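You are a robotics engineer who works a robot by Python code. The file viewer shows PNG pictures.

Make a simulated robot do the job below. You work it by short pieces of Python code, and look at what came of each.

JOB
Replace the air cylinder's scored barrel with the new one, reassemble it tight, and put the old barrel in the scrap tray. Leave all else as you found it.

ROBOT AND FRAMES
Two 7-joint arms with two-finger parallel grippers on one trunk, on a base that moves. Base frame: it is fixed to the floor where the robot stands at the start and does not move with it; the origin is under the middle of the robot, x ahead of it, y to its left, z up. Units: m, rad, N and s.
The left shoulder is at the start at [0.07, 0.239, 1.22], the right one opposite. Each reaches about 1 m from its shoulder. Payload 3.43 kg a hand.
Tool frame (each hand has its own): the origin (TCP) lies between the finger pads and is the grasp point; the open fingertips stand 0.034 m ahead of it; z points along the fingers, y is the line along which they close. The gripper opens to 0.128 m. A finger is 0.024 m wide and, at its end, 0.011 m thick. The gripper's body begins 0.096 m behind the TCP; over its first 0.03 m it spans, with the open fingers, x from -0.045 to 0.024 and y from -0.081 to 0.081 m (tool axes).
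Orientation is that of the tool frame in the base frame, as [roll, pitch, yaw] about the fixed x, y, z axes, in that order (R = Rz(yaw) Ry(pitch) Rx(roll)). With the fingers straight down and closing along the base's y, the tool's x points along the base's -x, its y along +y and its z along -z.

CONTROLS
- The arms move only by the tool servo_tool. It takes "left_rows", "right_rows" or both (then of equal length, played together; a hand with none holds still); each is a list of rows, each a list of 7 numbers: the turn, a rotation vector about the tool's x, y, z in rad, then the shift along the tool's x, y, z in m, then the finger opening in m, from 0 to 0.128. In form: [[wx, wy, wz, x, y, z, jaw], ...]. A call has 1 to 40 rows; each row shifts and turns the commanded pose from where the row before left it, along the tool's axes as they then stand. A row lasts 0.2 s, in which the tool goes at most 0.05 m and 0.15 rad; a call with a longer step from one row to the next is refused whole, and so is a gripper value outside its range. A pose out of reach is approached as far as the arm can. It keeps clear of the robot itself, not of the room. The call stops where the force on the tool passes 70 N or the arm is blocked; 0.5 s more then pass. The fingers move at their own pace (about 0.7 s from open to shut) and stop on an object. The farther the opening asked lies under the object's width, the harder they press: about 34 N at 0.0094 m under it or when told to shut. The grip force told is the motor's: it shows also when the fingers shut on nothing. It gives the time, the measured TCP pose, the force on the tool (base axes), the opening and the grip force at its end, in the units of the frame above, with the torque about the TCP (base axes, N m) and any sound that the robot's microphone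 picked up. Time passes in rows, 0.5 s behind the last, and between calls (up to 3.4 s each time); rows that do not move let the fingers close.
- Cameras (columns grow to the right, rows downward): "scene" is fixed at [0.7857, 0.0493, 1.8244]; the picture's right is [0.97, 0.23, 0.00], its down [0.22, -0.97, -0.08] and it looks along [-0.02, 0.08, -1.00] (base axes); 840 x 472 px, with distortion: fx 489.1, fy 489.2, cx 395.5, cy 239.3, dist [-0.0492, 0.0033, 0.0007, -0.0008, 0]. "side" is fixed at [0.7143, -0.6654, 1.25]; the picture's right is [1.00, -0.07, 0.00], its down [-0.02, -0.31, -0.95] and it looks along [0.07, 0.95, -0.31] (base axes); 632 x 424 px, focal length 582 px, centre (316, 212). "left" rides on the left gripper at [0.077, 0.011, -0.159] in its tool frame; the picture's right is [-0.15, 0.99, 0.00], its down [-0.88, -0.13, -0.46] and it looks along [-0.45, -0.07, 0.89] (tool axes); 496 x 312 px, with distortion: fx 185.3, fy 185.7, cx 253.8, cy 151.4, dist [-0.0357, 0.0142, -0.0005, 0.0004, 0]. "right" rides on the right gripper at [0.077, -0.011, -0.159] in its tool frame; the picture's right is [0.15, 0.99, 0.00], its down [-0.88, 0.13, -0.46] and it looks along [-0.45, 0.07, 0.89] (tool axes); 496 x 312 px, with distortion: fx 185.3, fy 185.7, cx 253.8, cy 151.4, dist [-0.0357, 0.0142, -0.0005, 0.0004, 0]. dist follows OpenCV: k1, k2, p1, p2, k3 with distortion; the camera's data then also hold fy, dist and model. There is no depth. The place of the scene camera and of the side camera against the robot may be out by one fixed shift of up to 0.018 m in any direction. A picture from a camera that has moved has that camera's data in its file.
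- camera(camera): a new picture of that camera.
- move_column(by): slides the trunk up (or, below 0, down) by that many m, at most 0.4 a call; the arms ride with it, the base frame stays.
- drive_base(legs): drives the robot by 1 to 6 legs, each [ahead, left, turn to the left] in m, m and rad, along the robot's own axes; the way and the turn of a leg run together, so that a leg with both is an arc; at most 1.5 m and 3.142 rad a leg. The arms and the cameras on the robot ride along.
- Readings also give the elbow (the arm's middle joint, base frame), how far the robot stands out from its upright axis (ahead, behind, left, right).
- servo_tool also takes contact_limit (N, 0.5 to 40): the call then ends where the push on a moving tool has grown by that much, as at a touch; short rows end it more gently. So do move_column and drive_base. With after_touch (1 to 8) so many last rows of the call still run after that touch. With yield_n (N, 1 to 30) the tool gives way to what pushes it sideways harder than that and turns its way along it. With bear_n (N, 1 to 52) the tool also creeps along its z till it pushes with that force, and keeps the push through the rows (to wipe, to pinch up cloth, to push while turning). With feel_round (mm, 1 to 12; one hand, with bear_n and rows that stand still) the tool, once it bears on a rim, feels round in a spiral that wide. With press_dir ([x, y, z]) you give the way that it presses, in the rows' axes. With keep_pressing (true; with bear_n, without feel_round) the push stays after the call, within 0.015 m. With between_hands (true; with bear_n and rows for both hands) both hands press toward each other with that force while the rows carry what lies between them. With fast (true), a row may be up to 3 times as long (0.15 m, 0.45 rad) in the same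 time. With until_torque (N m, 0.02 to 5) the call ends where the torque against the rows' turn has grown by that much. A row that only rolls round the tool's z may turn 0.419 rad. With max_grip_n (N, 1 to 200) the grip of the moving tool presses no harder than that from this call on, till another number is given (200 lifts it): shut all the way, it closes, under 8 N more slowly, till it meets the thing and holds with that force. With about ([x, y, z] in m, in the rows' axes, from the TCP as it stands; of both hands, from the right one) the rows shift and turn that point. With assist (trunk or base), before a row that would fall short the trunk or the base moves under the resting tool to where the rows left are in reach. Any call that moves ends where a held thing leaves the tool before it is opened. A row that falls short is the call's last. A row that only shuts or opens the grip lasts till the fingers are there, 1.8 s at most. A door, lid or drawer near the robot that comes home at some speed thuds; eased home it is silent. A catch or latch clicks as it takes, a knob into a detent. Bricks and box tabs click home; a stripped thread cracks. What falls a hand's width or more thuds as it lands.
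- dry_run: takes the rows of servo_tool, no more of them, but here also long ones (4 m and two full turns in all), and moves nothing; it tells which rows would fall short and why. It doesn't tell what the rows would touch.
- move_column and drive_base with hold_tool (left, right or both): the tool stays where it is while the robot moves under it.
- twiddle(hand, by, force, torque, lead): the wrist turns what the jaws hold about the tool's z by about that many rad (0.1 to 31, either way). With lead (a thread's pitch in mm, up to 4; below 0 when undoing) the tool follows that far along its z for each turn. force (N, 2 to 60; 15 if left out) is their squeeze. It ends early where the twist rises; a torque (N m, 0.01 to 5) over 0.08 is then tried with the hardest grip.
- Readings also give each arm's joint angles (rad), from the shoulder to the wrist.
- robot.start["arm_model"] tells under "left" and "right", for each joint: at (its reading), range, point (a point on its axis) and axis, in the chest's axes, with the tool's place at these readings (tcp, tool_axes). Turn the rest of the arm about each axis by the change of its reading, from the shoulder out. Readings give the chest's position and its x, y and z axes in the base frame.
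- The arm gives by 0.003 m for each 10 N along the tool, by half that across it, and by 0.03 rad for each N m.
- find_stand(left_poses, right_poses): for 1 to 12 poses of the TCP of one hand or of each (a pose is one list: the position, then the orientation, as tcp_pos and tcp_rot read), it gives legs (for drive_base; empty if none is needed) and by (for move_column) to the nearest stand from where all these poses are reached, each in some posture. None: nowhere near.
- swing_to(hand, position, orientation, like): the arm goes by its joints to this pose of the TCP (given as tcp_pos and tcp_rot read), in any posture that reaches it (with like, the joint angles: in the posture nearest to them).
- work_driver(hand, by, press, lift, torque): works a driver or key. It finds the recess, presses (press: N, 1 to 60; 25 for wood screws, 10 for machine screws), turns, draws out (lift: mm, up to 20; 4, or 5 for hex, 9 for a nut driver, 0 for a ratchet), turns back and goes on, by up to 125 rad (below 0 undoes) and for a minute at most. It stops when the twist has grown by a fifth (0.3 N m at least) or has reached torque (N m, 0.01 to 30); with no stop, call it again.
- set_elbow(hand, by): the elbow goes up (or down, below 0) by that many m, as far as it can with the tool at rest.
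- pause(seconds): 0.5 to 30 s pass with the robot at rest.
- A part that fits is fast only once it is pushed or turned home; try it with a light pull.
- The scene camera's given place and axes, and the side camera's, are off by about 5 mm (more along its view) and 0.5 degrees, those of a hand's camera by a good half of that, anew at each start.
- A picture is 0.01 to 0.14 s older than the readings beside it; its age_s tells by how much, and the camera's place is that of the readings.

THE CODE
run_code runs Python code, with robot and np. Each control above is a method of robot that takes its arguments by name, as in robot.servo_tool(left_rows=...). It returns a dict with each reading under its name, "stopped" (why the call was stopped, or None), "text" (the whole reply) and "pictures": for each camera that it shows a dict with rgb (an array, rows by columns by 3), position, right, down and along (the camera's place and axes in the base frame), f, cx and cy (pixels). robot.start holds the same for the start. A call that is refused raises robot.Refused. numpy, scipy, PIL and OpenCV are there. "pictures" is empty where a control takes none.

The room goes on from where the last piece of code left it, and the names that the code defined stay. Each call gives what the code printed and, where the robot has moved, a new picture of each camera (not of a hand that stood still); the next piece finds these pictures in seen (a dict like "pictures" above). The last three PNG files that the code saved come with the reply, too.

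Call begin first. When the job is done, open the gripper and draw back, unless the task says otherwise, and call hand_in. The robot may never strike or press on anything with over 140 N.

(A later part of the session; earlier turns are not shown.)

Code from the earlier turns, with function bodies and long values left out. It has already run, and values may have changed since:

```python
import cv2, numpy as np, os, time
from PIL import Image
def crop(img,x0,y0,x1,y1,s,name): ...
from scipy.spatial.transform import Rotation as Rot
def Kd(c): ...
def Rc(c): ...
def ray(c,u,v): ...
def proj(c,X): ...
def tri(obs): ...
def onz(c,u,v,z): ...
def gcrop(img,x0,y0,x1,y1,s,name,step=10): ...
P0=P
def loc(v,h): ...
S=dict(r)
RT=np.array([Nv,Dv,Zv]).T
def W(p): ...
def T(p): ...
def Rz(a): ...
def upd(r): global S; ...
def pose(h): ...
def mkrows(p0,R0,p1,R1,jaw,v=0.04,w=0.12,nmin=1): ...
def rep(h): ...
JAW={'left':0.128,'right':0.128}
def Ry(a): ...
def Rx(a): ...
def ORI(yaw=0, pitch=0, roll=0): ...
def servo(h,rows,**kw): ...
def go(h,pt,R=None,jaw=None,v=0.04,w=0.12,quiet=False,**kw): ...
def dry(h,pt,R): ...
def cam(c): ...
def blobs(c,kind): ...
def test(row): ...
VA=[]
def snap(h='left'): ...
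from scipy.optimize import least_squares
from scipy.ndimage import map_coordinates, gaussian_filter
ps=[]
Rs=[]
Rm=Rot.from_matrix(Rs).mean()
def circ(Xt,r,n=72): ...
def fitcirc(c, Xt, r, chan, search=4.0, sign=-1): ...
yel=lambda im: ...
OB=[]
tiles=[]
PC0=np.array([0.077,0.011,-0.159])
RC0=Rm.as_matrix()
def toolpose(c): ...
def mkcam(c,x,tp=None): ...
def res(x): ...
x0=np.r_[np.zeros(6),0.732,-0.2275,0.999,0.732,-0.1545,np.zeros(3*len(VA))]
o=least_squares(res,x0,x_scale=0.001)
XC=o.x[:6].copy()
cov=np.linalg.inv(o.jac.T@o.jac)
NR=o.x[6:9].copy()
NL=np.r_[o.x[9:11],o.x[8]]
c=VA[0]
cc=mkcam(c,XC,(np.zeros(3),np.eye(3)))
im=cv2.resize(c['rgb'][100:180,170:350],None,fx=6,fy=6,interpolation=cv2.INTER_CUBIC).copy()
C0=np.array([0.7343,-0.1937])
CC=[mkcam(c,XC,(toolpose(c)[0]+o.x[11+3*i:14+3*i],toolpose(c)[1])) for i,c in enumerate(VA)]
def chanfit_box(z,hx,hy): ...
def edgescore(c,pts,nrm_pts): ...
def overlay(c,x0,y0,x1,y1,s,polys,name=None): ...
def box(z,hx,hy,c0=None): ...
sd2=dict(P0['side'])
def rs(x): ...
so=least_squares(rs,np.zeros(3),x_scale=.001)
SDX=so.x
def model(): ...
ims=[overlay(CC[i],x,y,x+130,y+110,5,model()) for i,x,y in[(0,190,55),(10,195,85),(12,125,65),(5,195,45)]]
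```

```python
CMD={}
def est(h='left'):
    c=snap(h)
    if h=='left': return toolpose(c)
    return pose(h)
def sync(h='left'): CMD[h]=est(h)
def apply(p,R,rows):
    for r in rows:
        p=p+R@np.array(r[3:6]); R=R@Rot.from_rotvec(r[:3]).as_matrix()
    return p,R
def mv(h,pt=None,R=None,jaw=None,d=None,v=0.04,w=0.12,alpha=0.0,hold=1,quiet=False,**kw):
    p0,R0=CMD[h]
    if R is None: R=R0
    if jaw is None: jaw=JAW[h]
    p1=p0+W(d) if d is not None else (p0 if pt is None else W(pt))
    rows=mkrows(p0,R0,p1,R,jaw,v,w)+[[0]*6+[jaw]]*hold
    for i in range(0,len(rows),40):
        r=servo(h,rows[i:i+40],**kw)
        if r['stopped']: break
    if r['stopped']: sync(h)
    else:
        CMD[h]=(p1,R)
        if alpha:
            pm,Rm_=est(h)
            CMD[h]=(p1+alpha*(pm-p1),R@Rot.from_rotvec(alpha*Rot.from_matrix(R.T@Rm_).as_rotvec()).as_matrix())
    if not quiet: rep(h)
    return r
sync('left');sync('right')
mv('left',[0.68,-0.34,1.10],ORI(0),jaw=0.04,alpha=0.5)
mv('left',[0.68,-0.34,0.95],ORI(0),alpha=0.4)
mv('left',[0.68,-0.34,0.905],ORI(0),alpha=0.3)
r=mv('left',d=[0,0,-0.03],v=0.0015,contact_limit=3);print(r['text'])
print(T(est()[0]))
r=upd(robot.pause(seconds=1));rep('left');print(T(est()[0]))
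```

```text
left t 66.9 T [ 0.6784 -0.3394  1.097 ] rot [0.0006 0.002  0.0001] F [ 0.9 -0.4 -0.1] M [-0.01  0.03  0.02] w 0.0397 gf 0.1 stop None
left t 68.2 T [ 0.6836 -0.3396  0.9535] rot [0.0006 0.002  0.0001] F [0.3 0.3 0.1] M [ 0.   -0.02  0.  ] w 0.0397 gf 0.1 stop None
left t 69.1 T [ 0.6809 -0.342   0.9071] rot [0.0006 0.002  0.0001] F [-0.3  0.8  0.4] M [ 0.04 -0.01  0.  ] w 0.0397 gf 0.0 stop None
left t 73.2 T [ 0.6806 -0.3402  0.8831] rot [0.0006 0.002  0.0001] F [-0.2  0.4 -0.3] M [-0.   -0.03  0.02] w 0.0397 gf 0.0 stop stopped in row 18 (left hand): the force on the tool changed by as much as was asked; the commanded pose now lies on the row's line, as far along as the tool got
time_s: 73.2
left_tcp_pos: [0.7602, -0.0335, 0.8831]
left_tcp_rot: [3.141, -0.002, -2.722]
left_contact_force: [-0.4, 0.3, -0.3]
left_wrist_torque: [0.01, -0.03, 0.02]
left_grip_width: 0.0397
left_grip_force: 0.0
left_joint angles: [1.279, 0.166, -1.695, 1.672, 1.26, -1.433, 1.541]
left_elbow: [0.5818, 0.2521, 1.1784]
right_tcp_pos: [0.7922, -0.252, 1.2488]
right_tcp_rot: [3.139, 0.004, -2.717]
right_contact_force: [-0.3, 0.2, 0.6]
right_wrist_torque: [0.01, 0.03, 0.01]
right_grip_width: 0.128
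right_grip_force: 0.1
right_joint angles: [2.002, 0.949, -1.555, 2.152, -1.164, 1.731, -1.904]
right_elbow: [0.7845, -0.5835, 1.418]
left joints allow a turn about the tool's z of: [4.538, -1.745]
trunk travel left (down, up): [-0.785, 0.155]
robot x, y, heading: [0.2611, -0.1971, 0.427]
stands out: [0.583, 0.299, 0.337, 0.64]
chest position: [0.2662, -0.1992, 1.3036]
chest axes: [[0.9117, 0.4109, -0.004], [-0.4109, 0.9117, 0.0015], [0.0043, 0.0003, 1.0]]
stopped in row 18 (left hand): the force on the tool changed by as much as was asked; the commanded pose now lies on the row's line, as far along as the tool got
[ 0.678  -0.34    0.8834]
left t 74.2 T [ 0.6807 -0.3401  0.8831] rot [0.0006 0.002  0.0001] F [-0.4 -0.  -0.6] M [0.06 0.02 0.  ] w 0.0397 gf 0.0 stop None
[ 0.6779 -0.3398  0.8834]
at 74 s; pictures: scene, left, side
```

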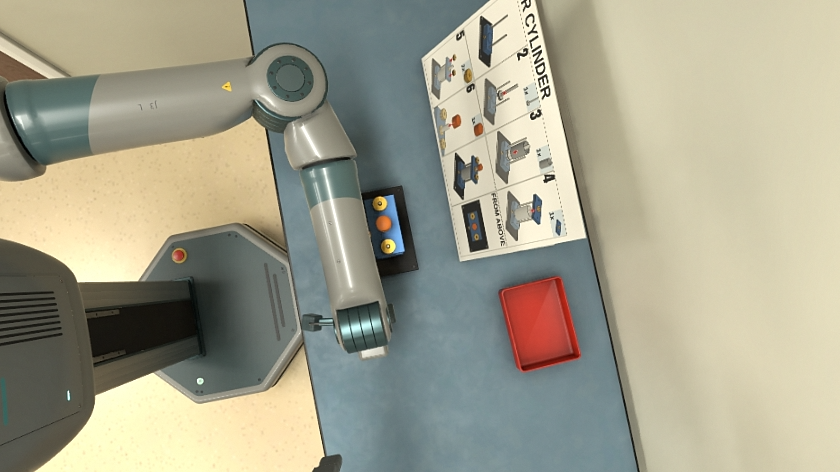

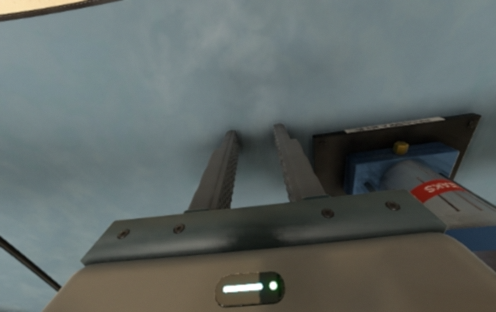

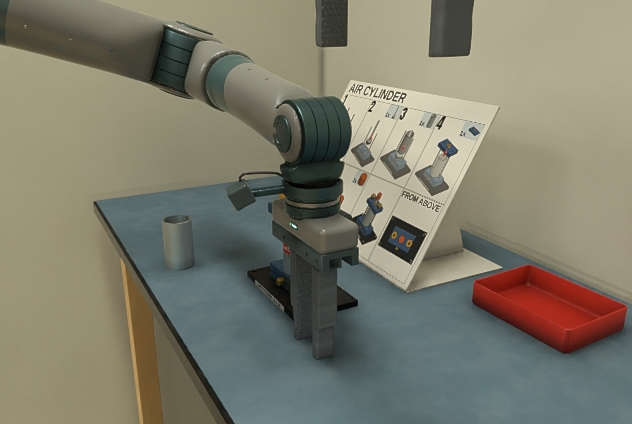

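```python
ZT=0.8834
c=snap()
im=np.rot90(c['rgb'][100:215,310:496],2).copy(); crop(im,0,0,186,115,7,'a.png')
mv('left',[0.68,-0.36,1.10],ORI(0),jaw=0.05,alpha=0.3)
mv('left',[C0[0],C0[1],1.075],ORI(0),alpha=0.3)
def rel(c,Xt,r,chan=yel,search=5,sign=-1):
    cc=mkcam(c,XC); uv,dr,s=fitcirc(cc,Xt,r,chan,search,sign)
    return T(onz(cc,uv[0],uv[1],Xt[2])),dr,s
def vis(c=None,feats=None):
    # tool position in the frame of the known nuts
    c=snap() if c is None else c
    p,R=toolpose(c); es=[]
    for X in ([NR,NL] if feats is None else feats):
        Y,dr,s=rel(c,X,0.012); es.append(X-Y)
    print('vis tcp',T(p)+np.mean(es,0),'read',T(p),'errs',np.round(np.array(es)[:,:2]*1000,2).tolist())
    return T(p)+np.mean(es,0)
vis()
```

```text
left t 76.2 T [ 0.6817 -0.3615  1.1041] rot [0.0006 0.003  0.0001] F [-0.  -0.3 -0.1] M [-0.02  0.04 -0.01] w 0.0499 gf 0.1 stop None
left t 78.0 T [ 0.7326 -0.1921  1.0737] rot [0.0006 0.003  0.0001] F [ 0.6 -0.1  0. ] M [-0.04  0.01  0.02] w 0.0499 gf 0.0 stop None
vis tcp [ 0.7325 -0.1917  1.0737] read [ 0.7326 -0.1909  1.0737] errs [[0.16, -0.95], [-0.29, -0.67]]
at 78 s; pictures: scene, left, side, a.png
```

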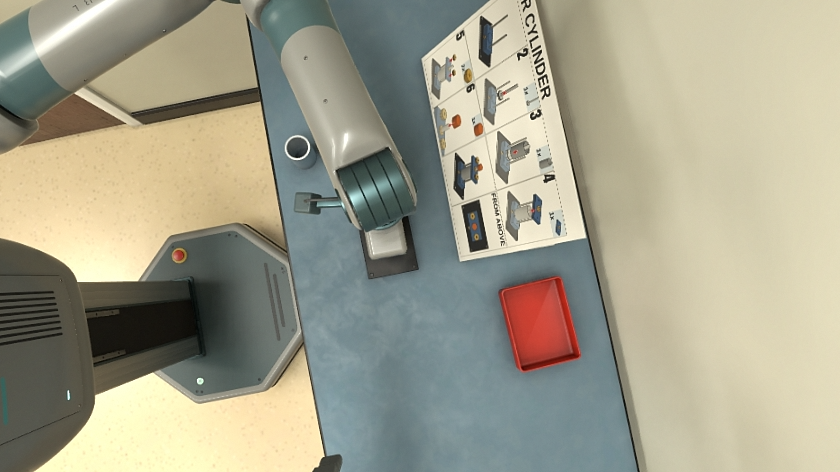

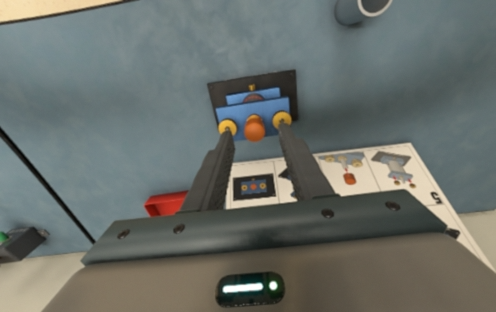

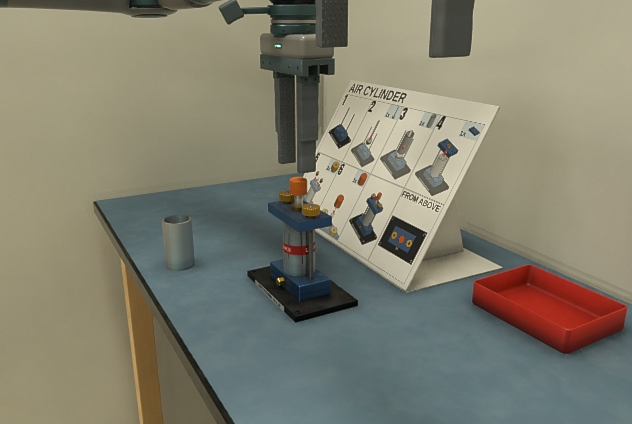

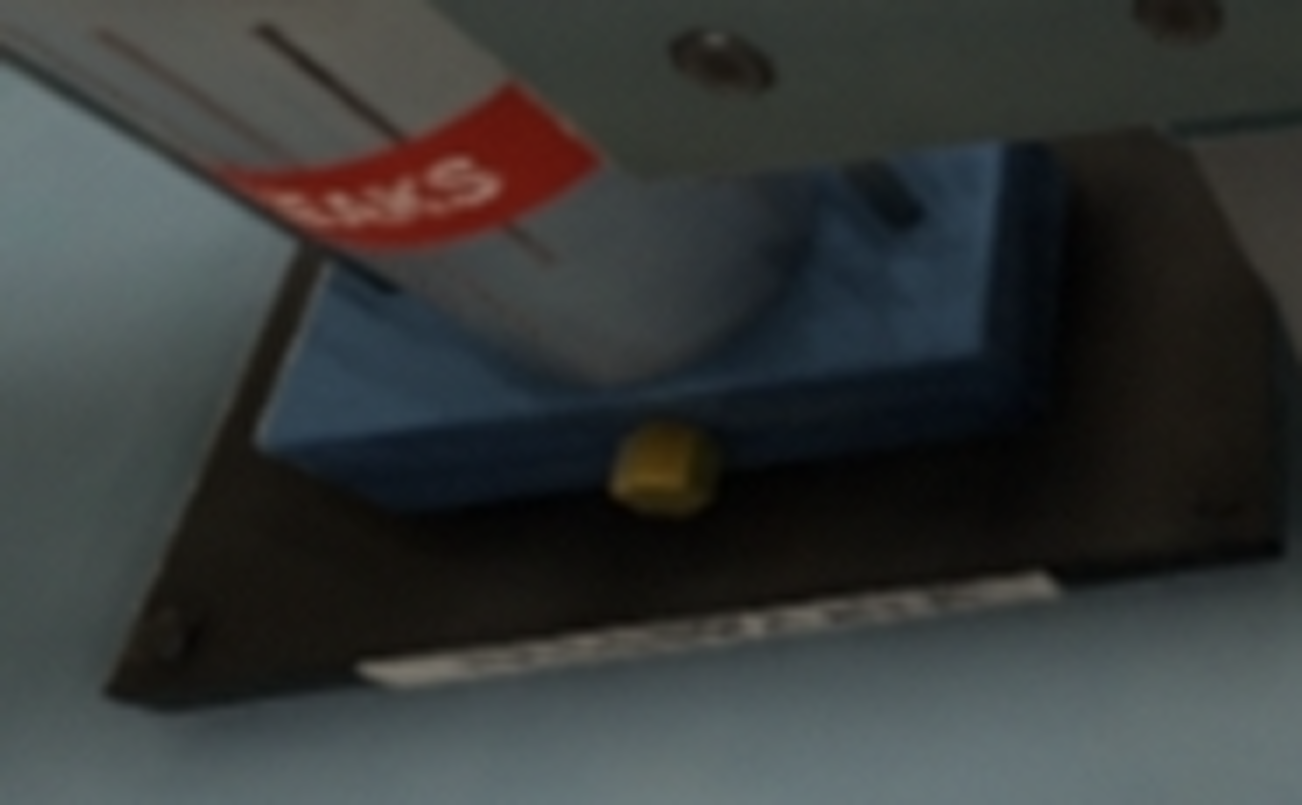

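```python
def avg(cn,n=6):
    cs=[cam(cn) for _ in range(n)]; c=dict(cs[-1]); c['rgb']=np.mean([k['rgb'] for k in cs],0).round().astype(np.uint8); return c
REFS=avg('side'); REFL=snap()
mv('left',d=[0.0015,-0.002,0],jaw=0.002,hold=4)
r=mv('left',d=[0,0,-0.022],v=0.001,contact_limit=3);print(T(est()[0]))
ZOR=T(est()[0])[2]
c=avg('side');gcrop(c['rgb'],260,150,340,240,9,'a.png')
c=snap();gcrop(c['rgb'],200,90,310,180,8,'b.png')
```

```text
left t 79.0 T [ 0.7332 -0.1934  1.0728] rot [0.0006 0.003  0.0001] F [0.3 0.3 0.8] M [0.01 0.05 0.01] w 0.0001 gf 26.4 stop None
left t 83.7 T [ 0.736  -0.1959  1.0576] rot [0.0006 0.005  0.0001] F [-0.2 -0.7  0.2] M [-0.04 -0.02  0.02] w 0.0001 gf 26.3 stop stopped in row 21 (left hand): the force on the tool changed by as much as was asked; the commanded pose now lies on the row's line, as far along as the tool got
[ 0.7352 -0.1956  1.0579]
at 84 s; pictures: scene, left, side, a.png, b.png
```

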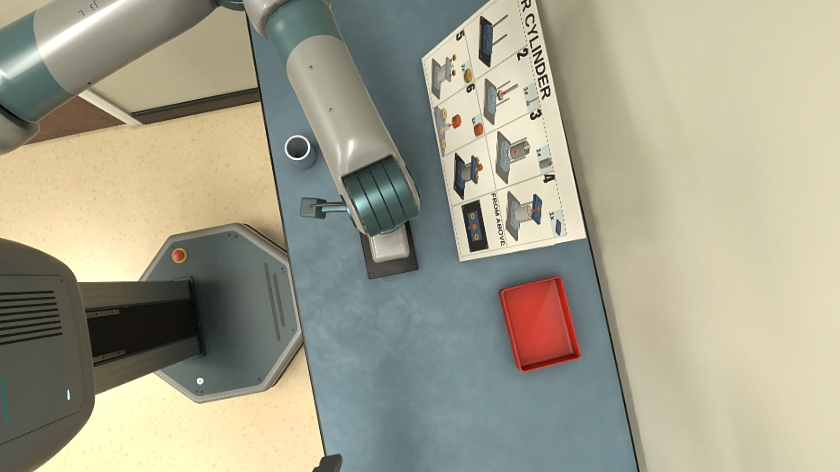

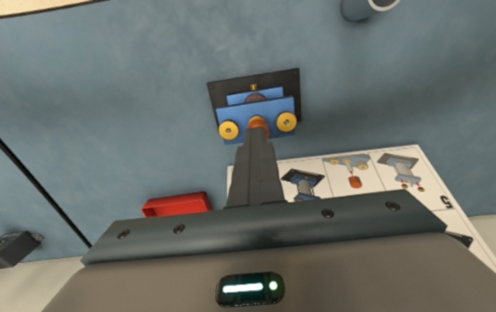

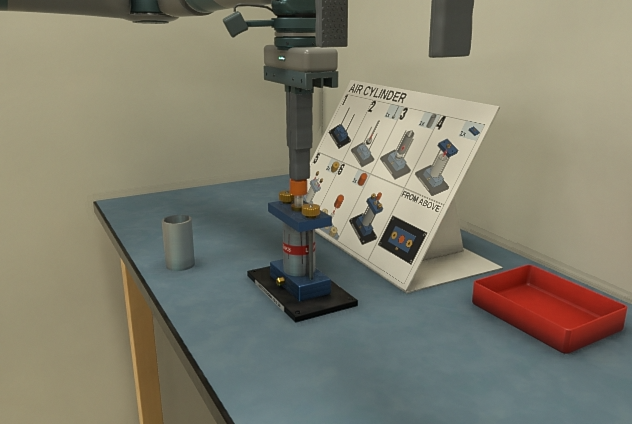

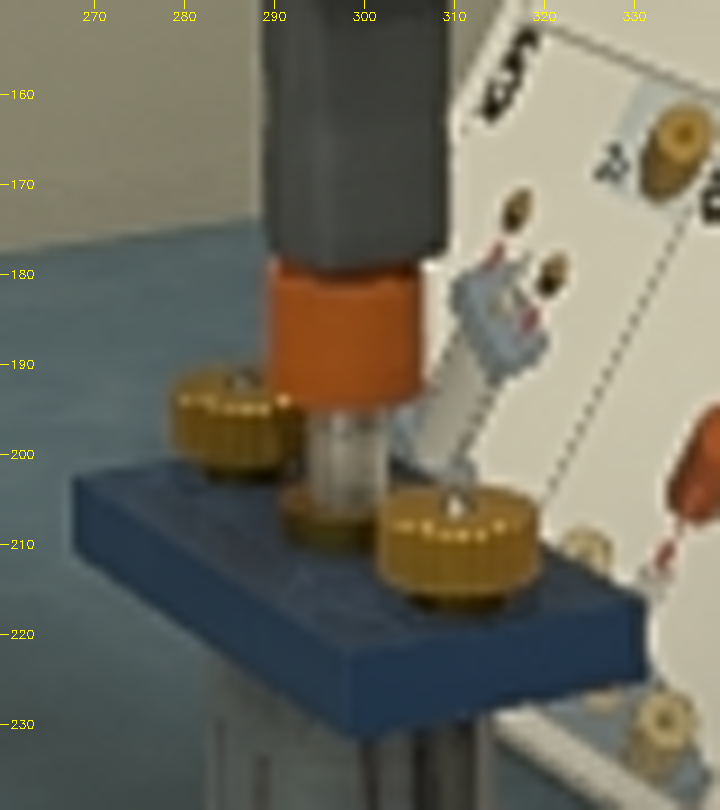

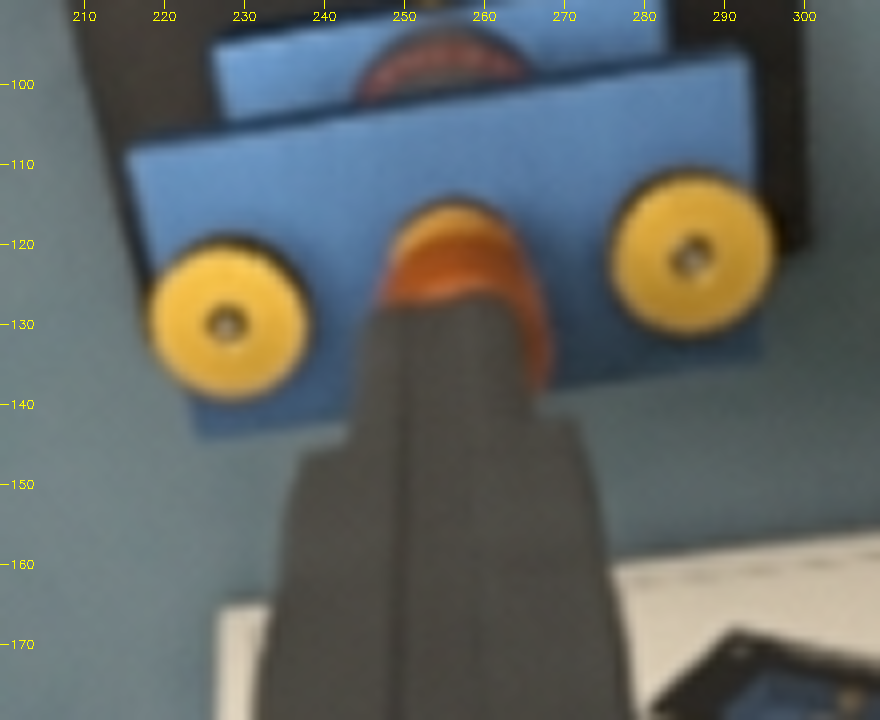

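```python
TIP=0.031
mv('left',d=[0,0,0.006],v=0.01)
mv('left',jaw=0.036,hold=3)
def align(target,n=4,tol=0.0004,f=None):
    for k in range(n):
        p=(vis if f is None else f)(); e=np.r_[np.array(target[:2])-p[:2],0]
        if np.linalg.norm(e)<tol: return
        mv('left',d=e,quiet=True,hold=2)
    (vis if f is None else f)()
align(C0)
z=T(est()[0])[2]
mv('left',d=[0,0,1.041-z],v=0.004,contact_limit=4)
align(C0)
c=avg('side');gcrop(c['rgb'],260,150,340,240,9,'a.png')
c=snap();gcrop(c['rgb'],200,90,310,180,8,'b.png')
```

```text
left t 84.3 T [ 0.7347 -0.1965  1.0654] rot [0.0016 0.003  0.0001] F [ 0.5  0.2 -0.4] M [-0.01  0.   -0.07] w 0.0001 gf 26.2 stop None
left t 85.4 T [ 0.7349 -0.1971  1.0656] rot [0.0016 0.005  0.0001] F [0.1 0.3 0.7] M [-0.    0.02 -0.01] w 0.036 gf 0.1 stop None
vis tcp [ 0.7347 -0.1969  1.0647] read [ 0.7353 -0.1961  1.0647] errs [[-0.73, -0.46], [-0.38, -1.04]]
vis tcp [ 0.7347 -0.1931  1.0628] read [ 0.7338 -0.1932  1.0628] errs [[0.82, 0.01], [0.87, 0.21]]
vis tcp [ 0.7346 -0.1931  1.0626] read [ 0.7338 -0.1932  1.0626] errs [[0.74, 0.1], [0.89, 0.16]]
vis tcp [ 0.7337 -0.1934  1.0644] read [ 0.7333 -0.1929  1.0644] errs [[0.57, -0.22], [0.28, -0.62]]
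vis tcp [ 0.7339 -0.1934  1.0644] read [ 0.7333 -0.193   1.0644] errs [[0.63, -0.17], [0.54, -0.64]]
left t 89.9 T [ 0.7339 -0.1928  1.0401] rot [0.0016 0.005  0.0001] F [ 0.1  0.5 -0.4] M [ 0.03 -0.    0.03] w 0.036 gf 0.1 stop None
vis tcp [ 0.7341 -0.1937  1.0395] read [ 0.7335 -0.1931  1.0395] errs [[0.62, -0.67], [0.57, -0.37]]
at 90 s; pictures: scene, left, side, a.png, b.png
```

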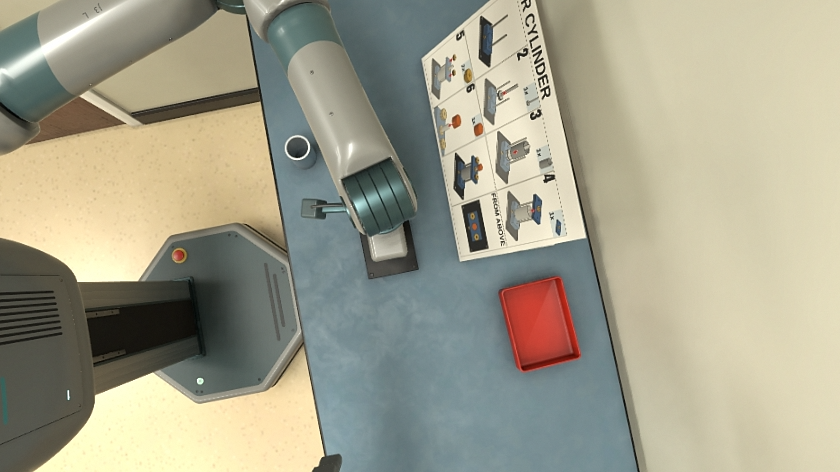

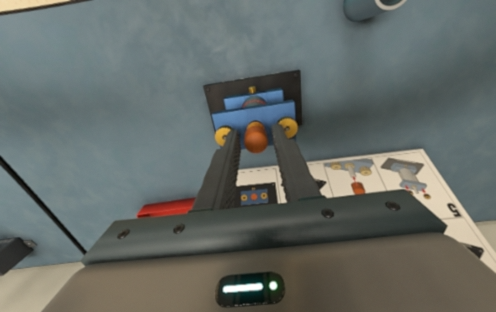

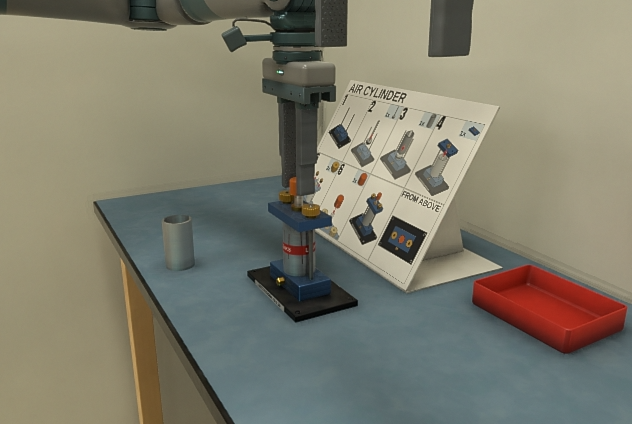

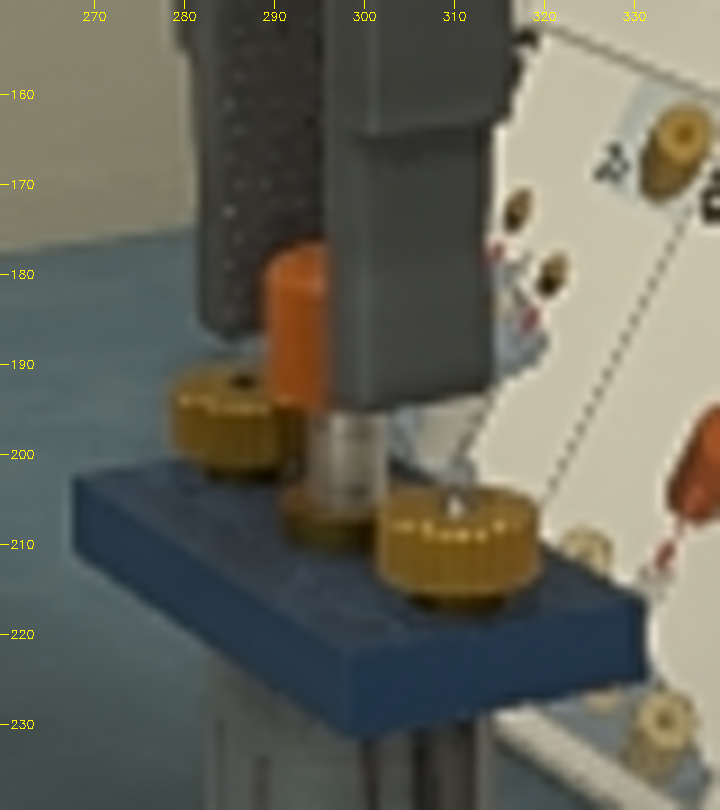

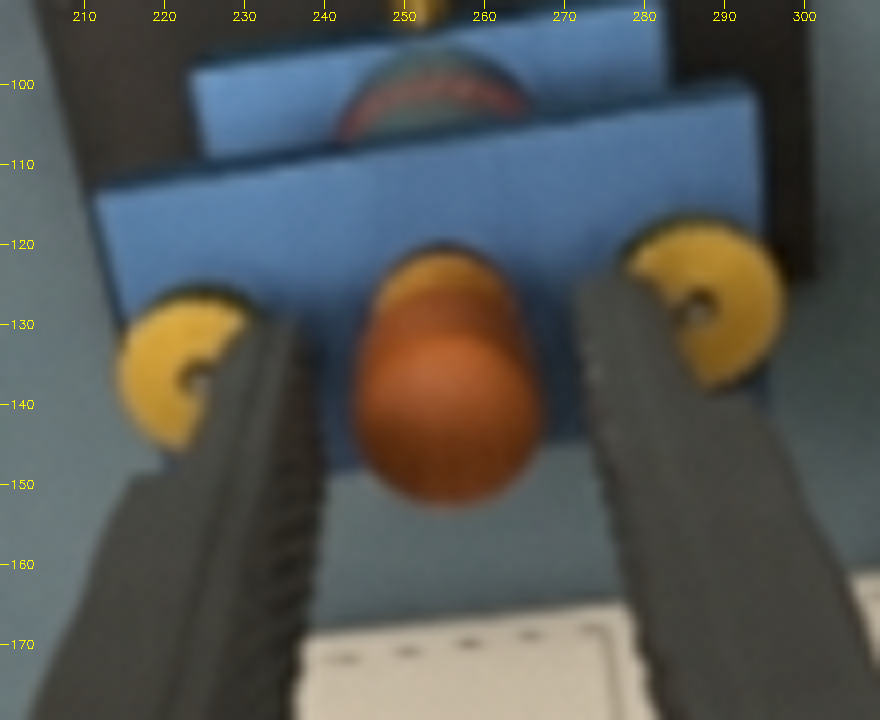

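```python
r=mv('left',jaw=0.0,hold=5,max_grip_n=25)
OG=snap()
for k in range(3):
    r=mv('left',d=[0,0,0.003],v=0.001,hold=3,contact_limit=8)
    if r['stopped']: break
print(r['text'][-300:])
c=avg('side');gcrop(c['rgb'],260,150,340,240,9,'a.png')
c=snap();gcrop(c['rgb'],200,90,310,180,8,'b.png')
```

```text
left t 91.8 T [ 0.7343 -0.1928  1.04  ] rot [ 0.0016  0.001  -0.0019] F [-0.4 -1.2 -0.1] M [-0.05 -0.01 -0.03] w 0.0241 gf 22.7 stop None
left t 93.2 T [ 0.7344 -0.193   1.0425] rot [ 0.0026  0.001  -0.0019] F [-0.2  0.1 -1.7] M [0.02 0.02 0.02] w 0.0241 gf 23.5 stop None
left t 94.6 T [ 0.7337 -0.1938  1.0461] rot [ 0.0016  0.003  -0.0019] F [-0.7 -1.6 -3. ] M [-0.04  0.06 -0.01] w 0.0241 gf 22.7 stop None
left t 96.0 T [ 0.7347 -0.1933  1.0489] rot [ 0.0026  0.003  -0.0019] F [-1.2  0.3 -3.2] M [ 0.03  0.05 -0.02] w 0.0241 gf 22.9 stop None
bout the tool's z of: [4.189, -1.745]
trunk travel left (down, up): [-0.785, 0.155]
robot x, y, heading: [0.2611, -0.1971, 0.427]
stands out: [0.626, 0.299, 0.476, 0.64]
chest position: [0.2649, -0.1976, 1.3047]
chest axes: [[0.9117, 0.4109, -0.0041], [-0.4109, 0.9117, 0.0007], [0.004, 0.0011, 1.0]]
at 96 s; pictures: scene, left, side, a.png, b.png
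```

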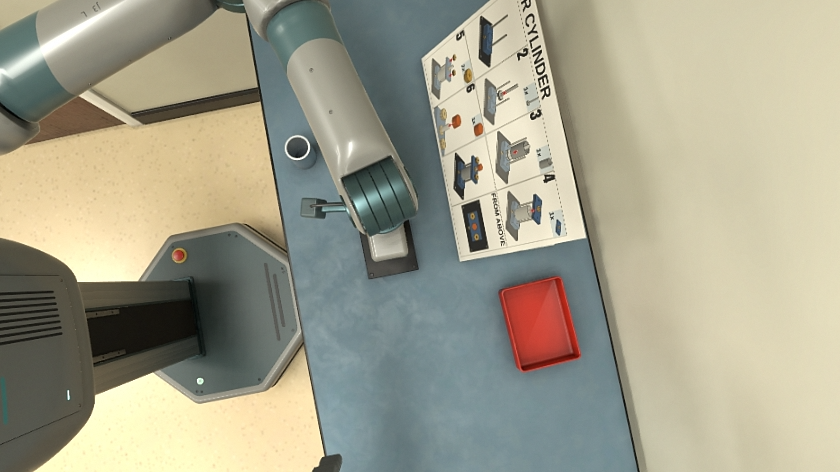

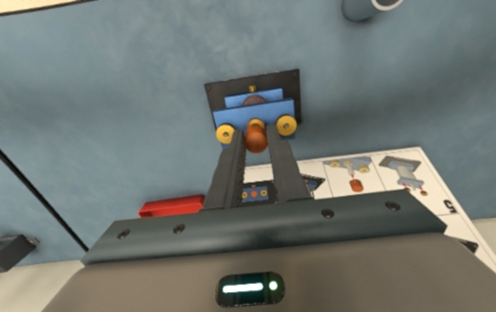

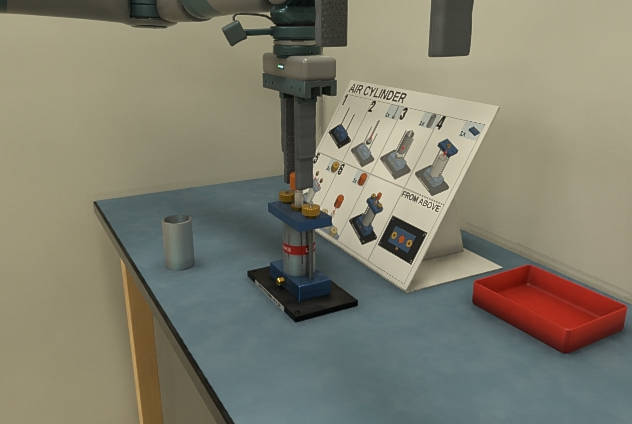

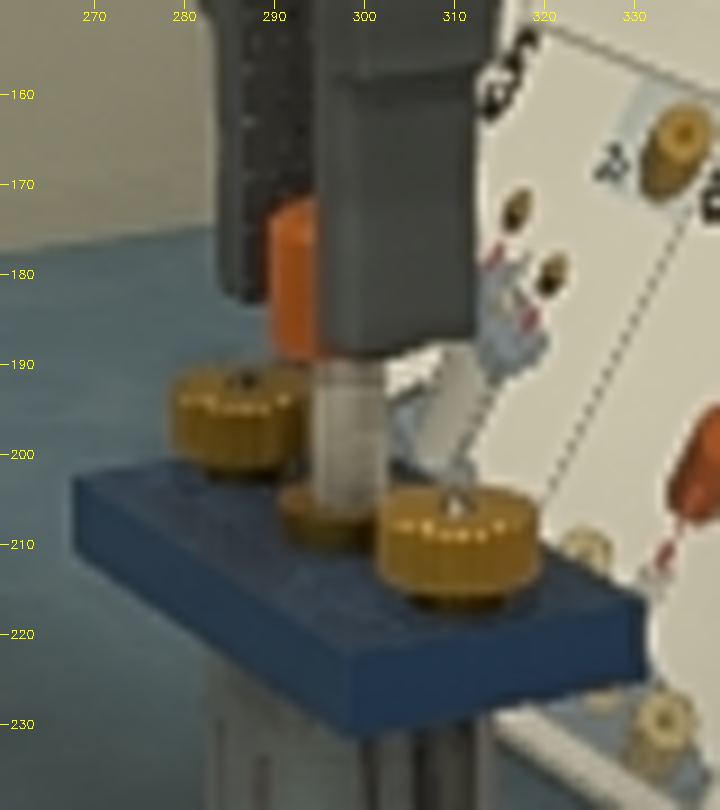

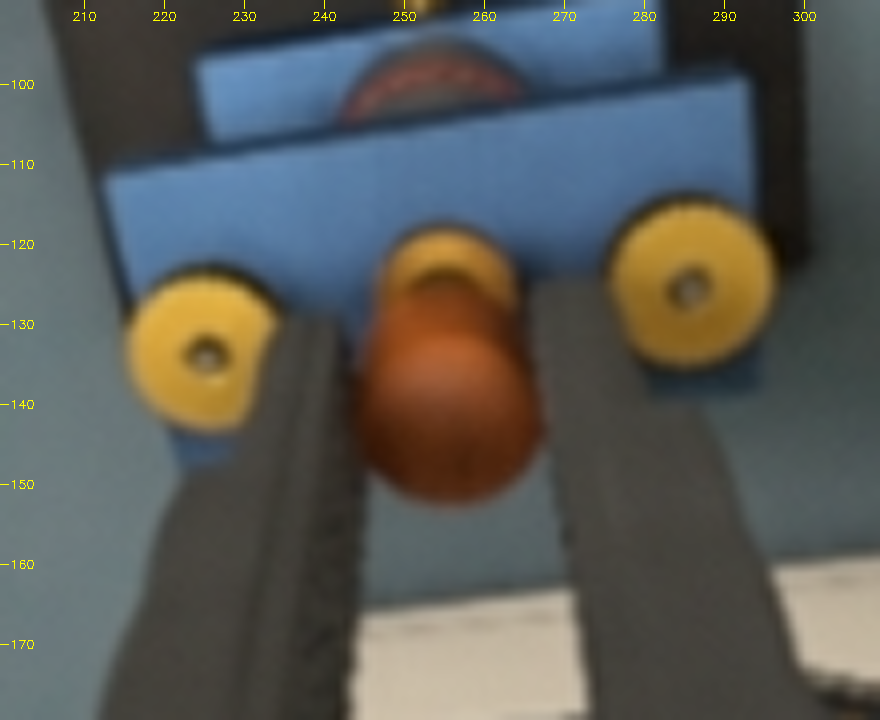

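```python
tl=[]
for k in range(5):
    r=mv('left',d=[0,0,0.004],v=0.001,hold=3,contact_limit=8)
    c=avg('side',3); tl.append(cv2.resize(c['rgb'][145:225,280:320],None,fx=7,fy=7,interpolation=cv2.INTER_CUBIC))
    if r['stopped']: break
Image.fromarray(np.hstack(tl)).save('a.png')
```

```text
left t 97.6 T [ 0.7349 -0.1928  1.051 ] rot [ 0.0026  0.003  -0.0019] F [-1.7  0.8 -2.6] M [0.03 0.02 0.04] w 0.0241 gf 22.8 stop None
left t 99.2 T [ 0.7346 -0.1929  1.0561] rot [ 0.0016 -0.001  -0.0019] F [ 1.1 -1.  -2.9] M [-0.04 -0.06  0.03] w 0.0241 gf 22.5 stop None
left t 100.8 T [ 0.7349 -0.1943  1.0587] rot [ 0.0016  0.003  -0.0019] F [-0.9 -0.1 -1.7] M [-0.04  0.08 -0.02] w 0.0241 gf 23.0 stop None
left t 102.4 T [ 0.7351 -0.1947  1.0646] rot [ 0.0026  0.003  -0.0019] F [-0.9  1.2 -2.5] M [0.05 0.09 0.02] w 0.0241 gf 22.9 stop None
left t 104.0 T [ 0.7345 -0.193   1.0696] rot [ 0.0016  0.003  -0.0019] F [-2.3 -0.8 -2.5] M [-0.03  0.07  0.  ] w 0.0241 gf 23.0 stop None
at 104 s; pictures: scene, left, side, a.png
```

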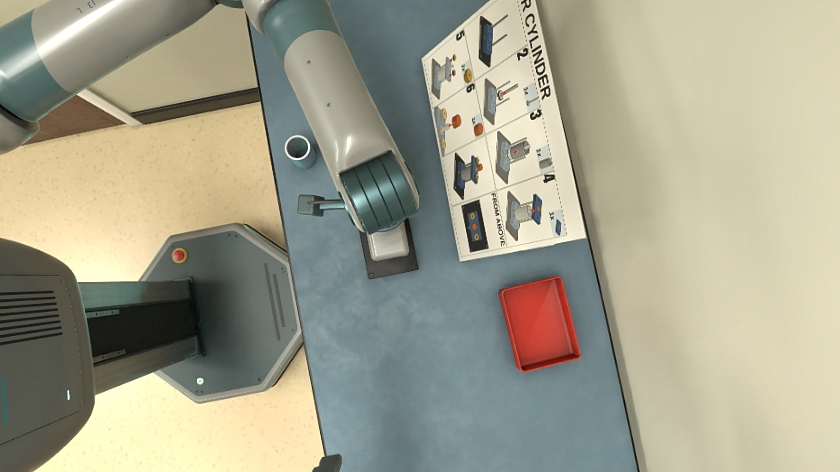

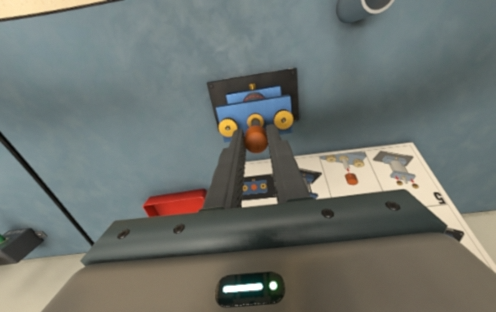

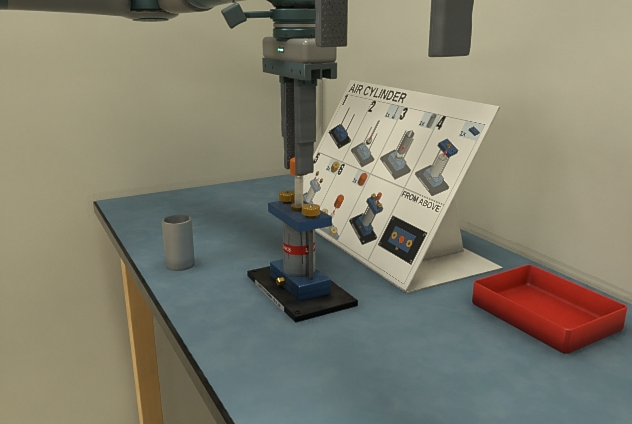

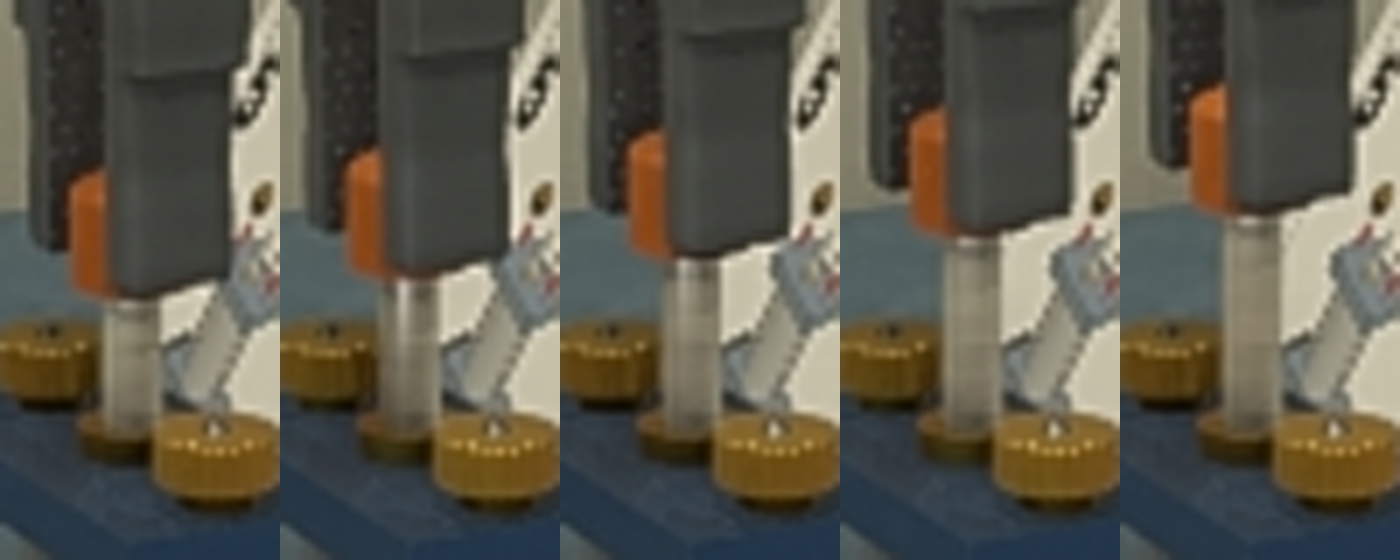

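```python
for k in range(5):
    r=mv('left',d=[0,0,0.008],v=0.001,hold=3,contact_limit=6)
    if r['stopped']: break
print(r['text'][-300:]); print(T(est()[0]))
c=avg('side');gcrop(c['rgb'],260,120,340,240,8,'a.png')
```

```text
left t 106.4 T [ 0.7356 -0.1944  1.0762] rot [ 0.0026  0.003  -0.0019] F [-0.6  1.3 -3.1] M [0.04 0.05 0.01] w 0.0241 gf 23.4 stop None
left t 108.8 T [ 0.7341 -0.1944  1.0834] rot [ 0.0016 -0.001  -0.0019] F [-0.7 -0.3 -1.4] M [ 0.01 -0.05  0.  ] w 0.0241 gf 22.3 stop None
left t 111.2 T [ 0.7347 -0.1929  1.0937] rot [ 0.0026  0.003  -0.0019] F [ 0.2  0.1 -2.3] M [ 0.03  0.03 -0.02] w 0.0241 gf 23.1 stop None
left t 113.1 T [ 0.7346 -0.1942  1.0949] rot [ 0.0016  0.003  -0.0019] F [ 0.2 -0.4 -4.9] M [-0.02  0.08 -0.03] w 0.0241 gf 22.5 stop stopped in row 7 (left hand): the force on the tool changed by as much as was asked; the commanded pose now lies on the row's line, as far along as the tool got
, 0.64]
chest position: [0.2651, -0.1976, 1.3048]
chest axes: [[0.9117, 0.4109, -0.0042], [-0.4109, 0.9117, 0.0007], [0.0041, 0.0011, 1.0]]
stopped in row 7 (left hand): the force on the tool changed by as much as was asked; the commanded pose now lies on the row's line, as far along as the tool got
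[ 0.7342 -0.1934  1.0944]
at 113 s; pictures: scene, left, side, a.png
```

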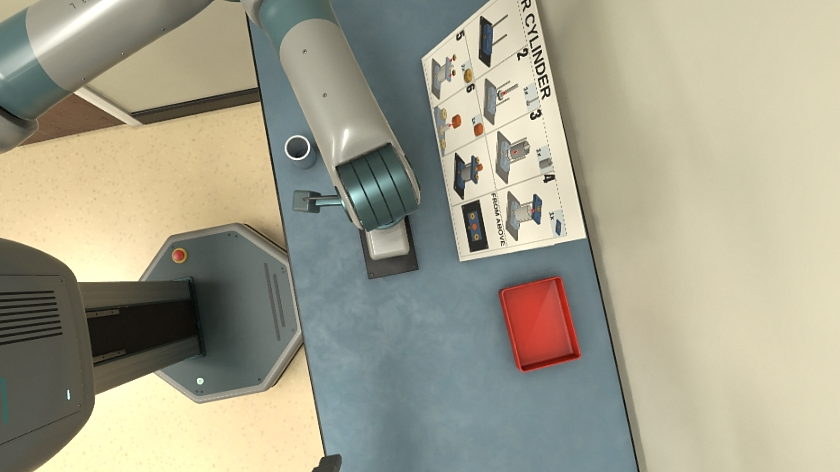

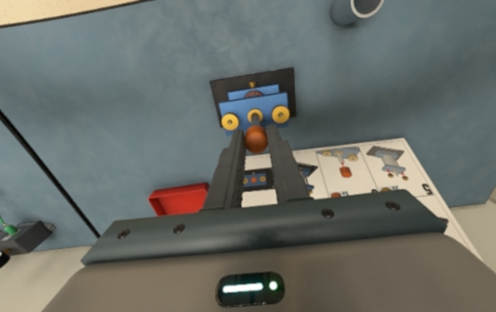

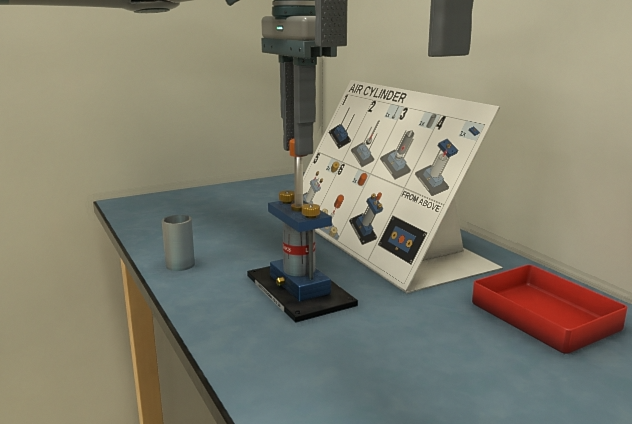

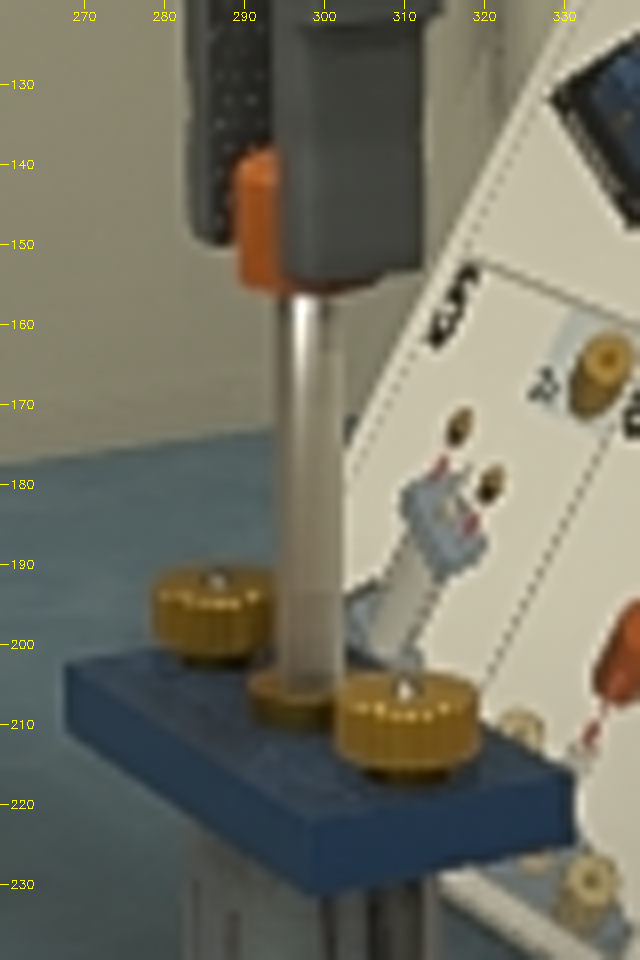

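```python
mv('left',jaw=0.0,hold=3,max_grip_n=40)
for k in range(7):
    r=mv('left',d=[0,0,0.001],v=0.001,hold=3)
    fz=S['left_contact_force'][2]
    if 'sound' in r['text'] or 'heard' in r['text']: print(r['text'][-400:])
    if fz<-15 or (k>1 and fz>-2): break
c=avg('side');gcrop(c['rgb'],240,120,365,325,5,'a.png')
print(r.keys())
```

```text
left t 113.9 T [ 0.7351 -0.1941  1.0949] rot [0.0016 0.003  0.0001] F [-0.3 -0.3 -4. ] M [-0.05  0.02  0.03] w 0.0239 gf 33.7 stop None
left t 114.8 T [ 0.7351 -0.194   1.0949] rot [-0.0004  0.003   0.0001] F [-0.8 -1.1 -3.2] M [-0.05  0.01 -0.03] w 0.0239 gf 33.2 stop None
left t 115.7 T [ 0.7351 -0.1918  1.0948] rot [-0.0004  0.001   0.0001] F [-2.  -1.4 -8.9] M [-0.02  0.08 -0.05] w 0.0239 gf 33.1 stop None
left t 116.6 T [ 0.7354 -0.1927  1.0952] rot [-0.0006 -0.      0.0011] F [ -2.5  -1.1 -10.8] M [ 0.03  0.03 -0.01] w 0.0239 gf 33.8 stop None
left t 117.5 T [ 0.7354 -0.1931  1.097 ] rot [-0.0006 -0.      0.0011] F [ -0.3   0.1 -10.9] M [-0.02  0.06 -0.01] w 0.0239 gf 33.4 stop None
left t 118.4 T [ 0.7342 -0.1933  1.0978] rot [-0.0026 -0.      0.0011] F [-0.9 -1.3 -8.9] M [-0.01  0.02 -0.02] w 0.0239 gf 33.4 stop None
left t 119.3 T [ 0.7349 -0.1945  1.1035] rot [-0.0006 -0.004  -0.0019] F [ 0.1  0.1 -0.9] M [-0.02  0.02  0.01] w 0.0239 gf 33.3 stop None
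4, -1.164, 1.731, -1.904]
right_elbow: [0.7837, -0.587, 1.4188]
left joints allow a turn about the tool's z of: [4.189, -1.571]
trunk travel left (down, up): [-0.785, 0.155]
robot x, y, heading: [0.2611, -0.1971, 0.427]
stands out: [0.625, 0.299, 0.478, 0.64]
chest position: [0.2653, -0.1976, 1.3061]
chest axes: [[0.9116, 0.411, -0.0039], [-0.411, 0.9116, 0.0008], [0.0039, 0.0009, 1.0]]
heard: pop
dict_keys(['stopped', 'text', 'time_s', 'left_tcp_pos', 'left_tcp_rot', 'left_contact_force', 'left_mean force', 'left_wrist_torque', 'left_grip_width', 'left_grip_force', 'left_joint angles', 'left_elbow', 'right_tcp_pos', 'right_tcp_rot', 'right_contact_force', 'right_mean force', 'right_wrist_torque', 'right_grip_width', 'right_grip_force', 'right_joint angles', 'right_elbow', "left joints allow a turn about the tool's z of", 'trunk travel left (down, up)', 'robot x, y, heading', 'stands out', 'chest position', 'chest axes', 'heard', 'pictures'])
at 119 s; pictures: scene, left, side, a.png
```

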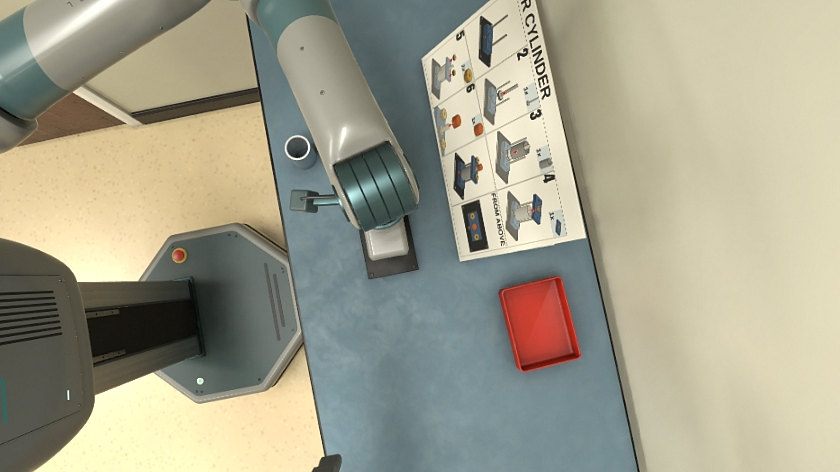

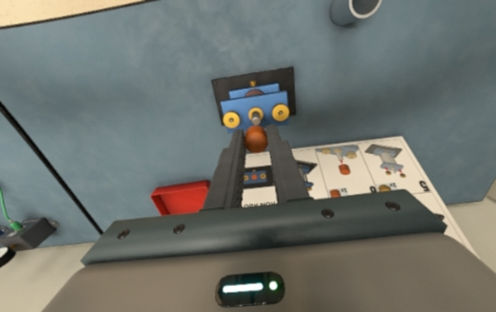

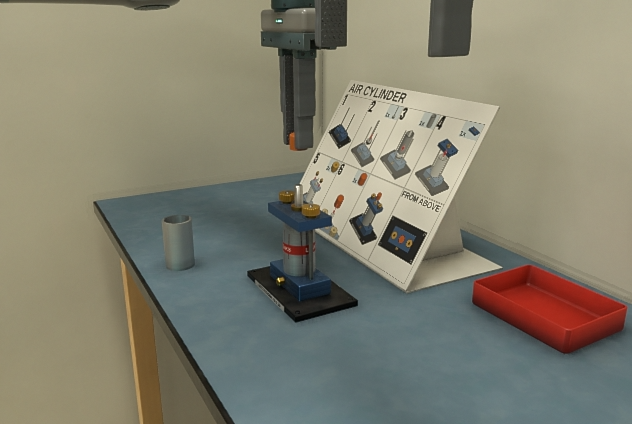

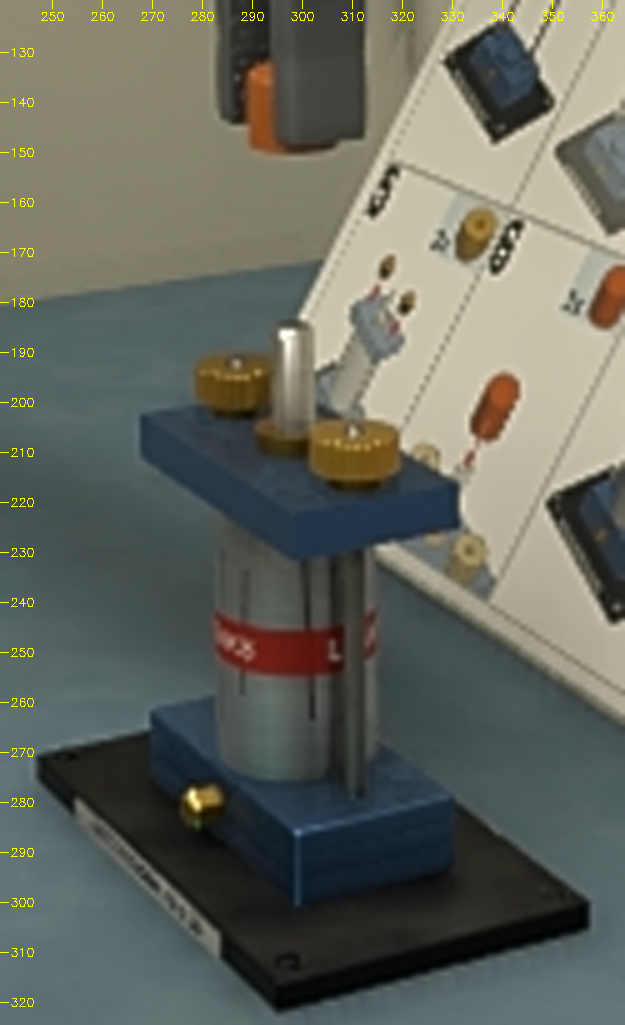

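```python
def rep(h):
    p,R=pose(h)
    e=Rot.from_matrix(RT.T@R@np.diag([-1.,1,-1])).as_euler('ZYX',degrees=True)
    F=S.get(h+'_mean force') if S.get('_mf') else S[h+'_contact_force']
    print(h[0],'t',S['time_s'],'T',T(p),'ypr',e.round(2),'F',T(F).round(1),'M',T(S[h+'_wrist_torque']).round(2),'w',S[h+'_grip_width'],'gf',S[h+'_grip_force'],('STOP '+S['stopped'][:110]) if S['stopped'] else '', ('HEARD '+str(S['_heard'])) if S.get('_heard') else '')
def upd(r):
    for k,v in r.items():
        if k!='pictures': S[k]=v
    S['_mf']='left_mean force' in r; S['_heard']=r.get('heard')
    return r
OG2=snap()
PO=[0.66,-0.39]
mv('left',PO+[1.11],ORI(0),alpha=0.3)
mv('left',PO+[0.93],alpha=0.3)
mv('left',PO+[0.896],v=0.01,alpha=0.3)
r=mv('left',d=[0,0,-0.016],v=0.001,contact_limit=3)
POr=T(est()[0]);print(POr)
OG3=snap()
c=avg('side');gcrop(c['rgb'],260,290,400,400,6,'a.png')
```

```text
l t 121.4 T [ 0.6598 -0.3925  1.1118] ypr [ 0.    0.   -0.15] F [-0.1 -1.5 -0.2] M [-0.01  0.03  0.02] w 0.0239 gf 32.9  
l t 123.0 T [ 0.6588 -0.3901  0.9312] ypr [-0.11  0.   -0.32] F [-0.1  0.2  0.6] M [ 0.01  0.01 -0.02] w 0.0239 gf 33.4  
l t 124.2 T [ 0.6606 -0.3898  0.8957] ypr [-0.05  0.06 -0.03] F [ 0.  -0.2 -0.4] M [-0.01 -0.03  0.02] w 0.0239 gf 33.2  
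l t 127.0 T [ 0.6617 -0.39    0.8881] ypr [-0.11  0.   -0.21] F [-0.5 -0.6  0.7] M [-0.03 -0.01  0.01] w 0.0239 gf 33.1 STOP stopped in row 11 (left hand): the force on the tool changed by as much as was asked; the commanded pose now l 
[ 0.6609 -0.3895  0.8882]
at 127 s; pictures: scene, left, side, a.png
```

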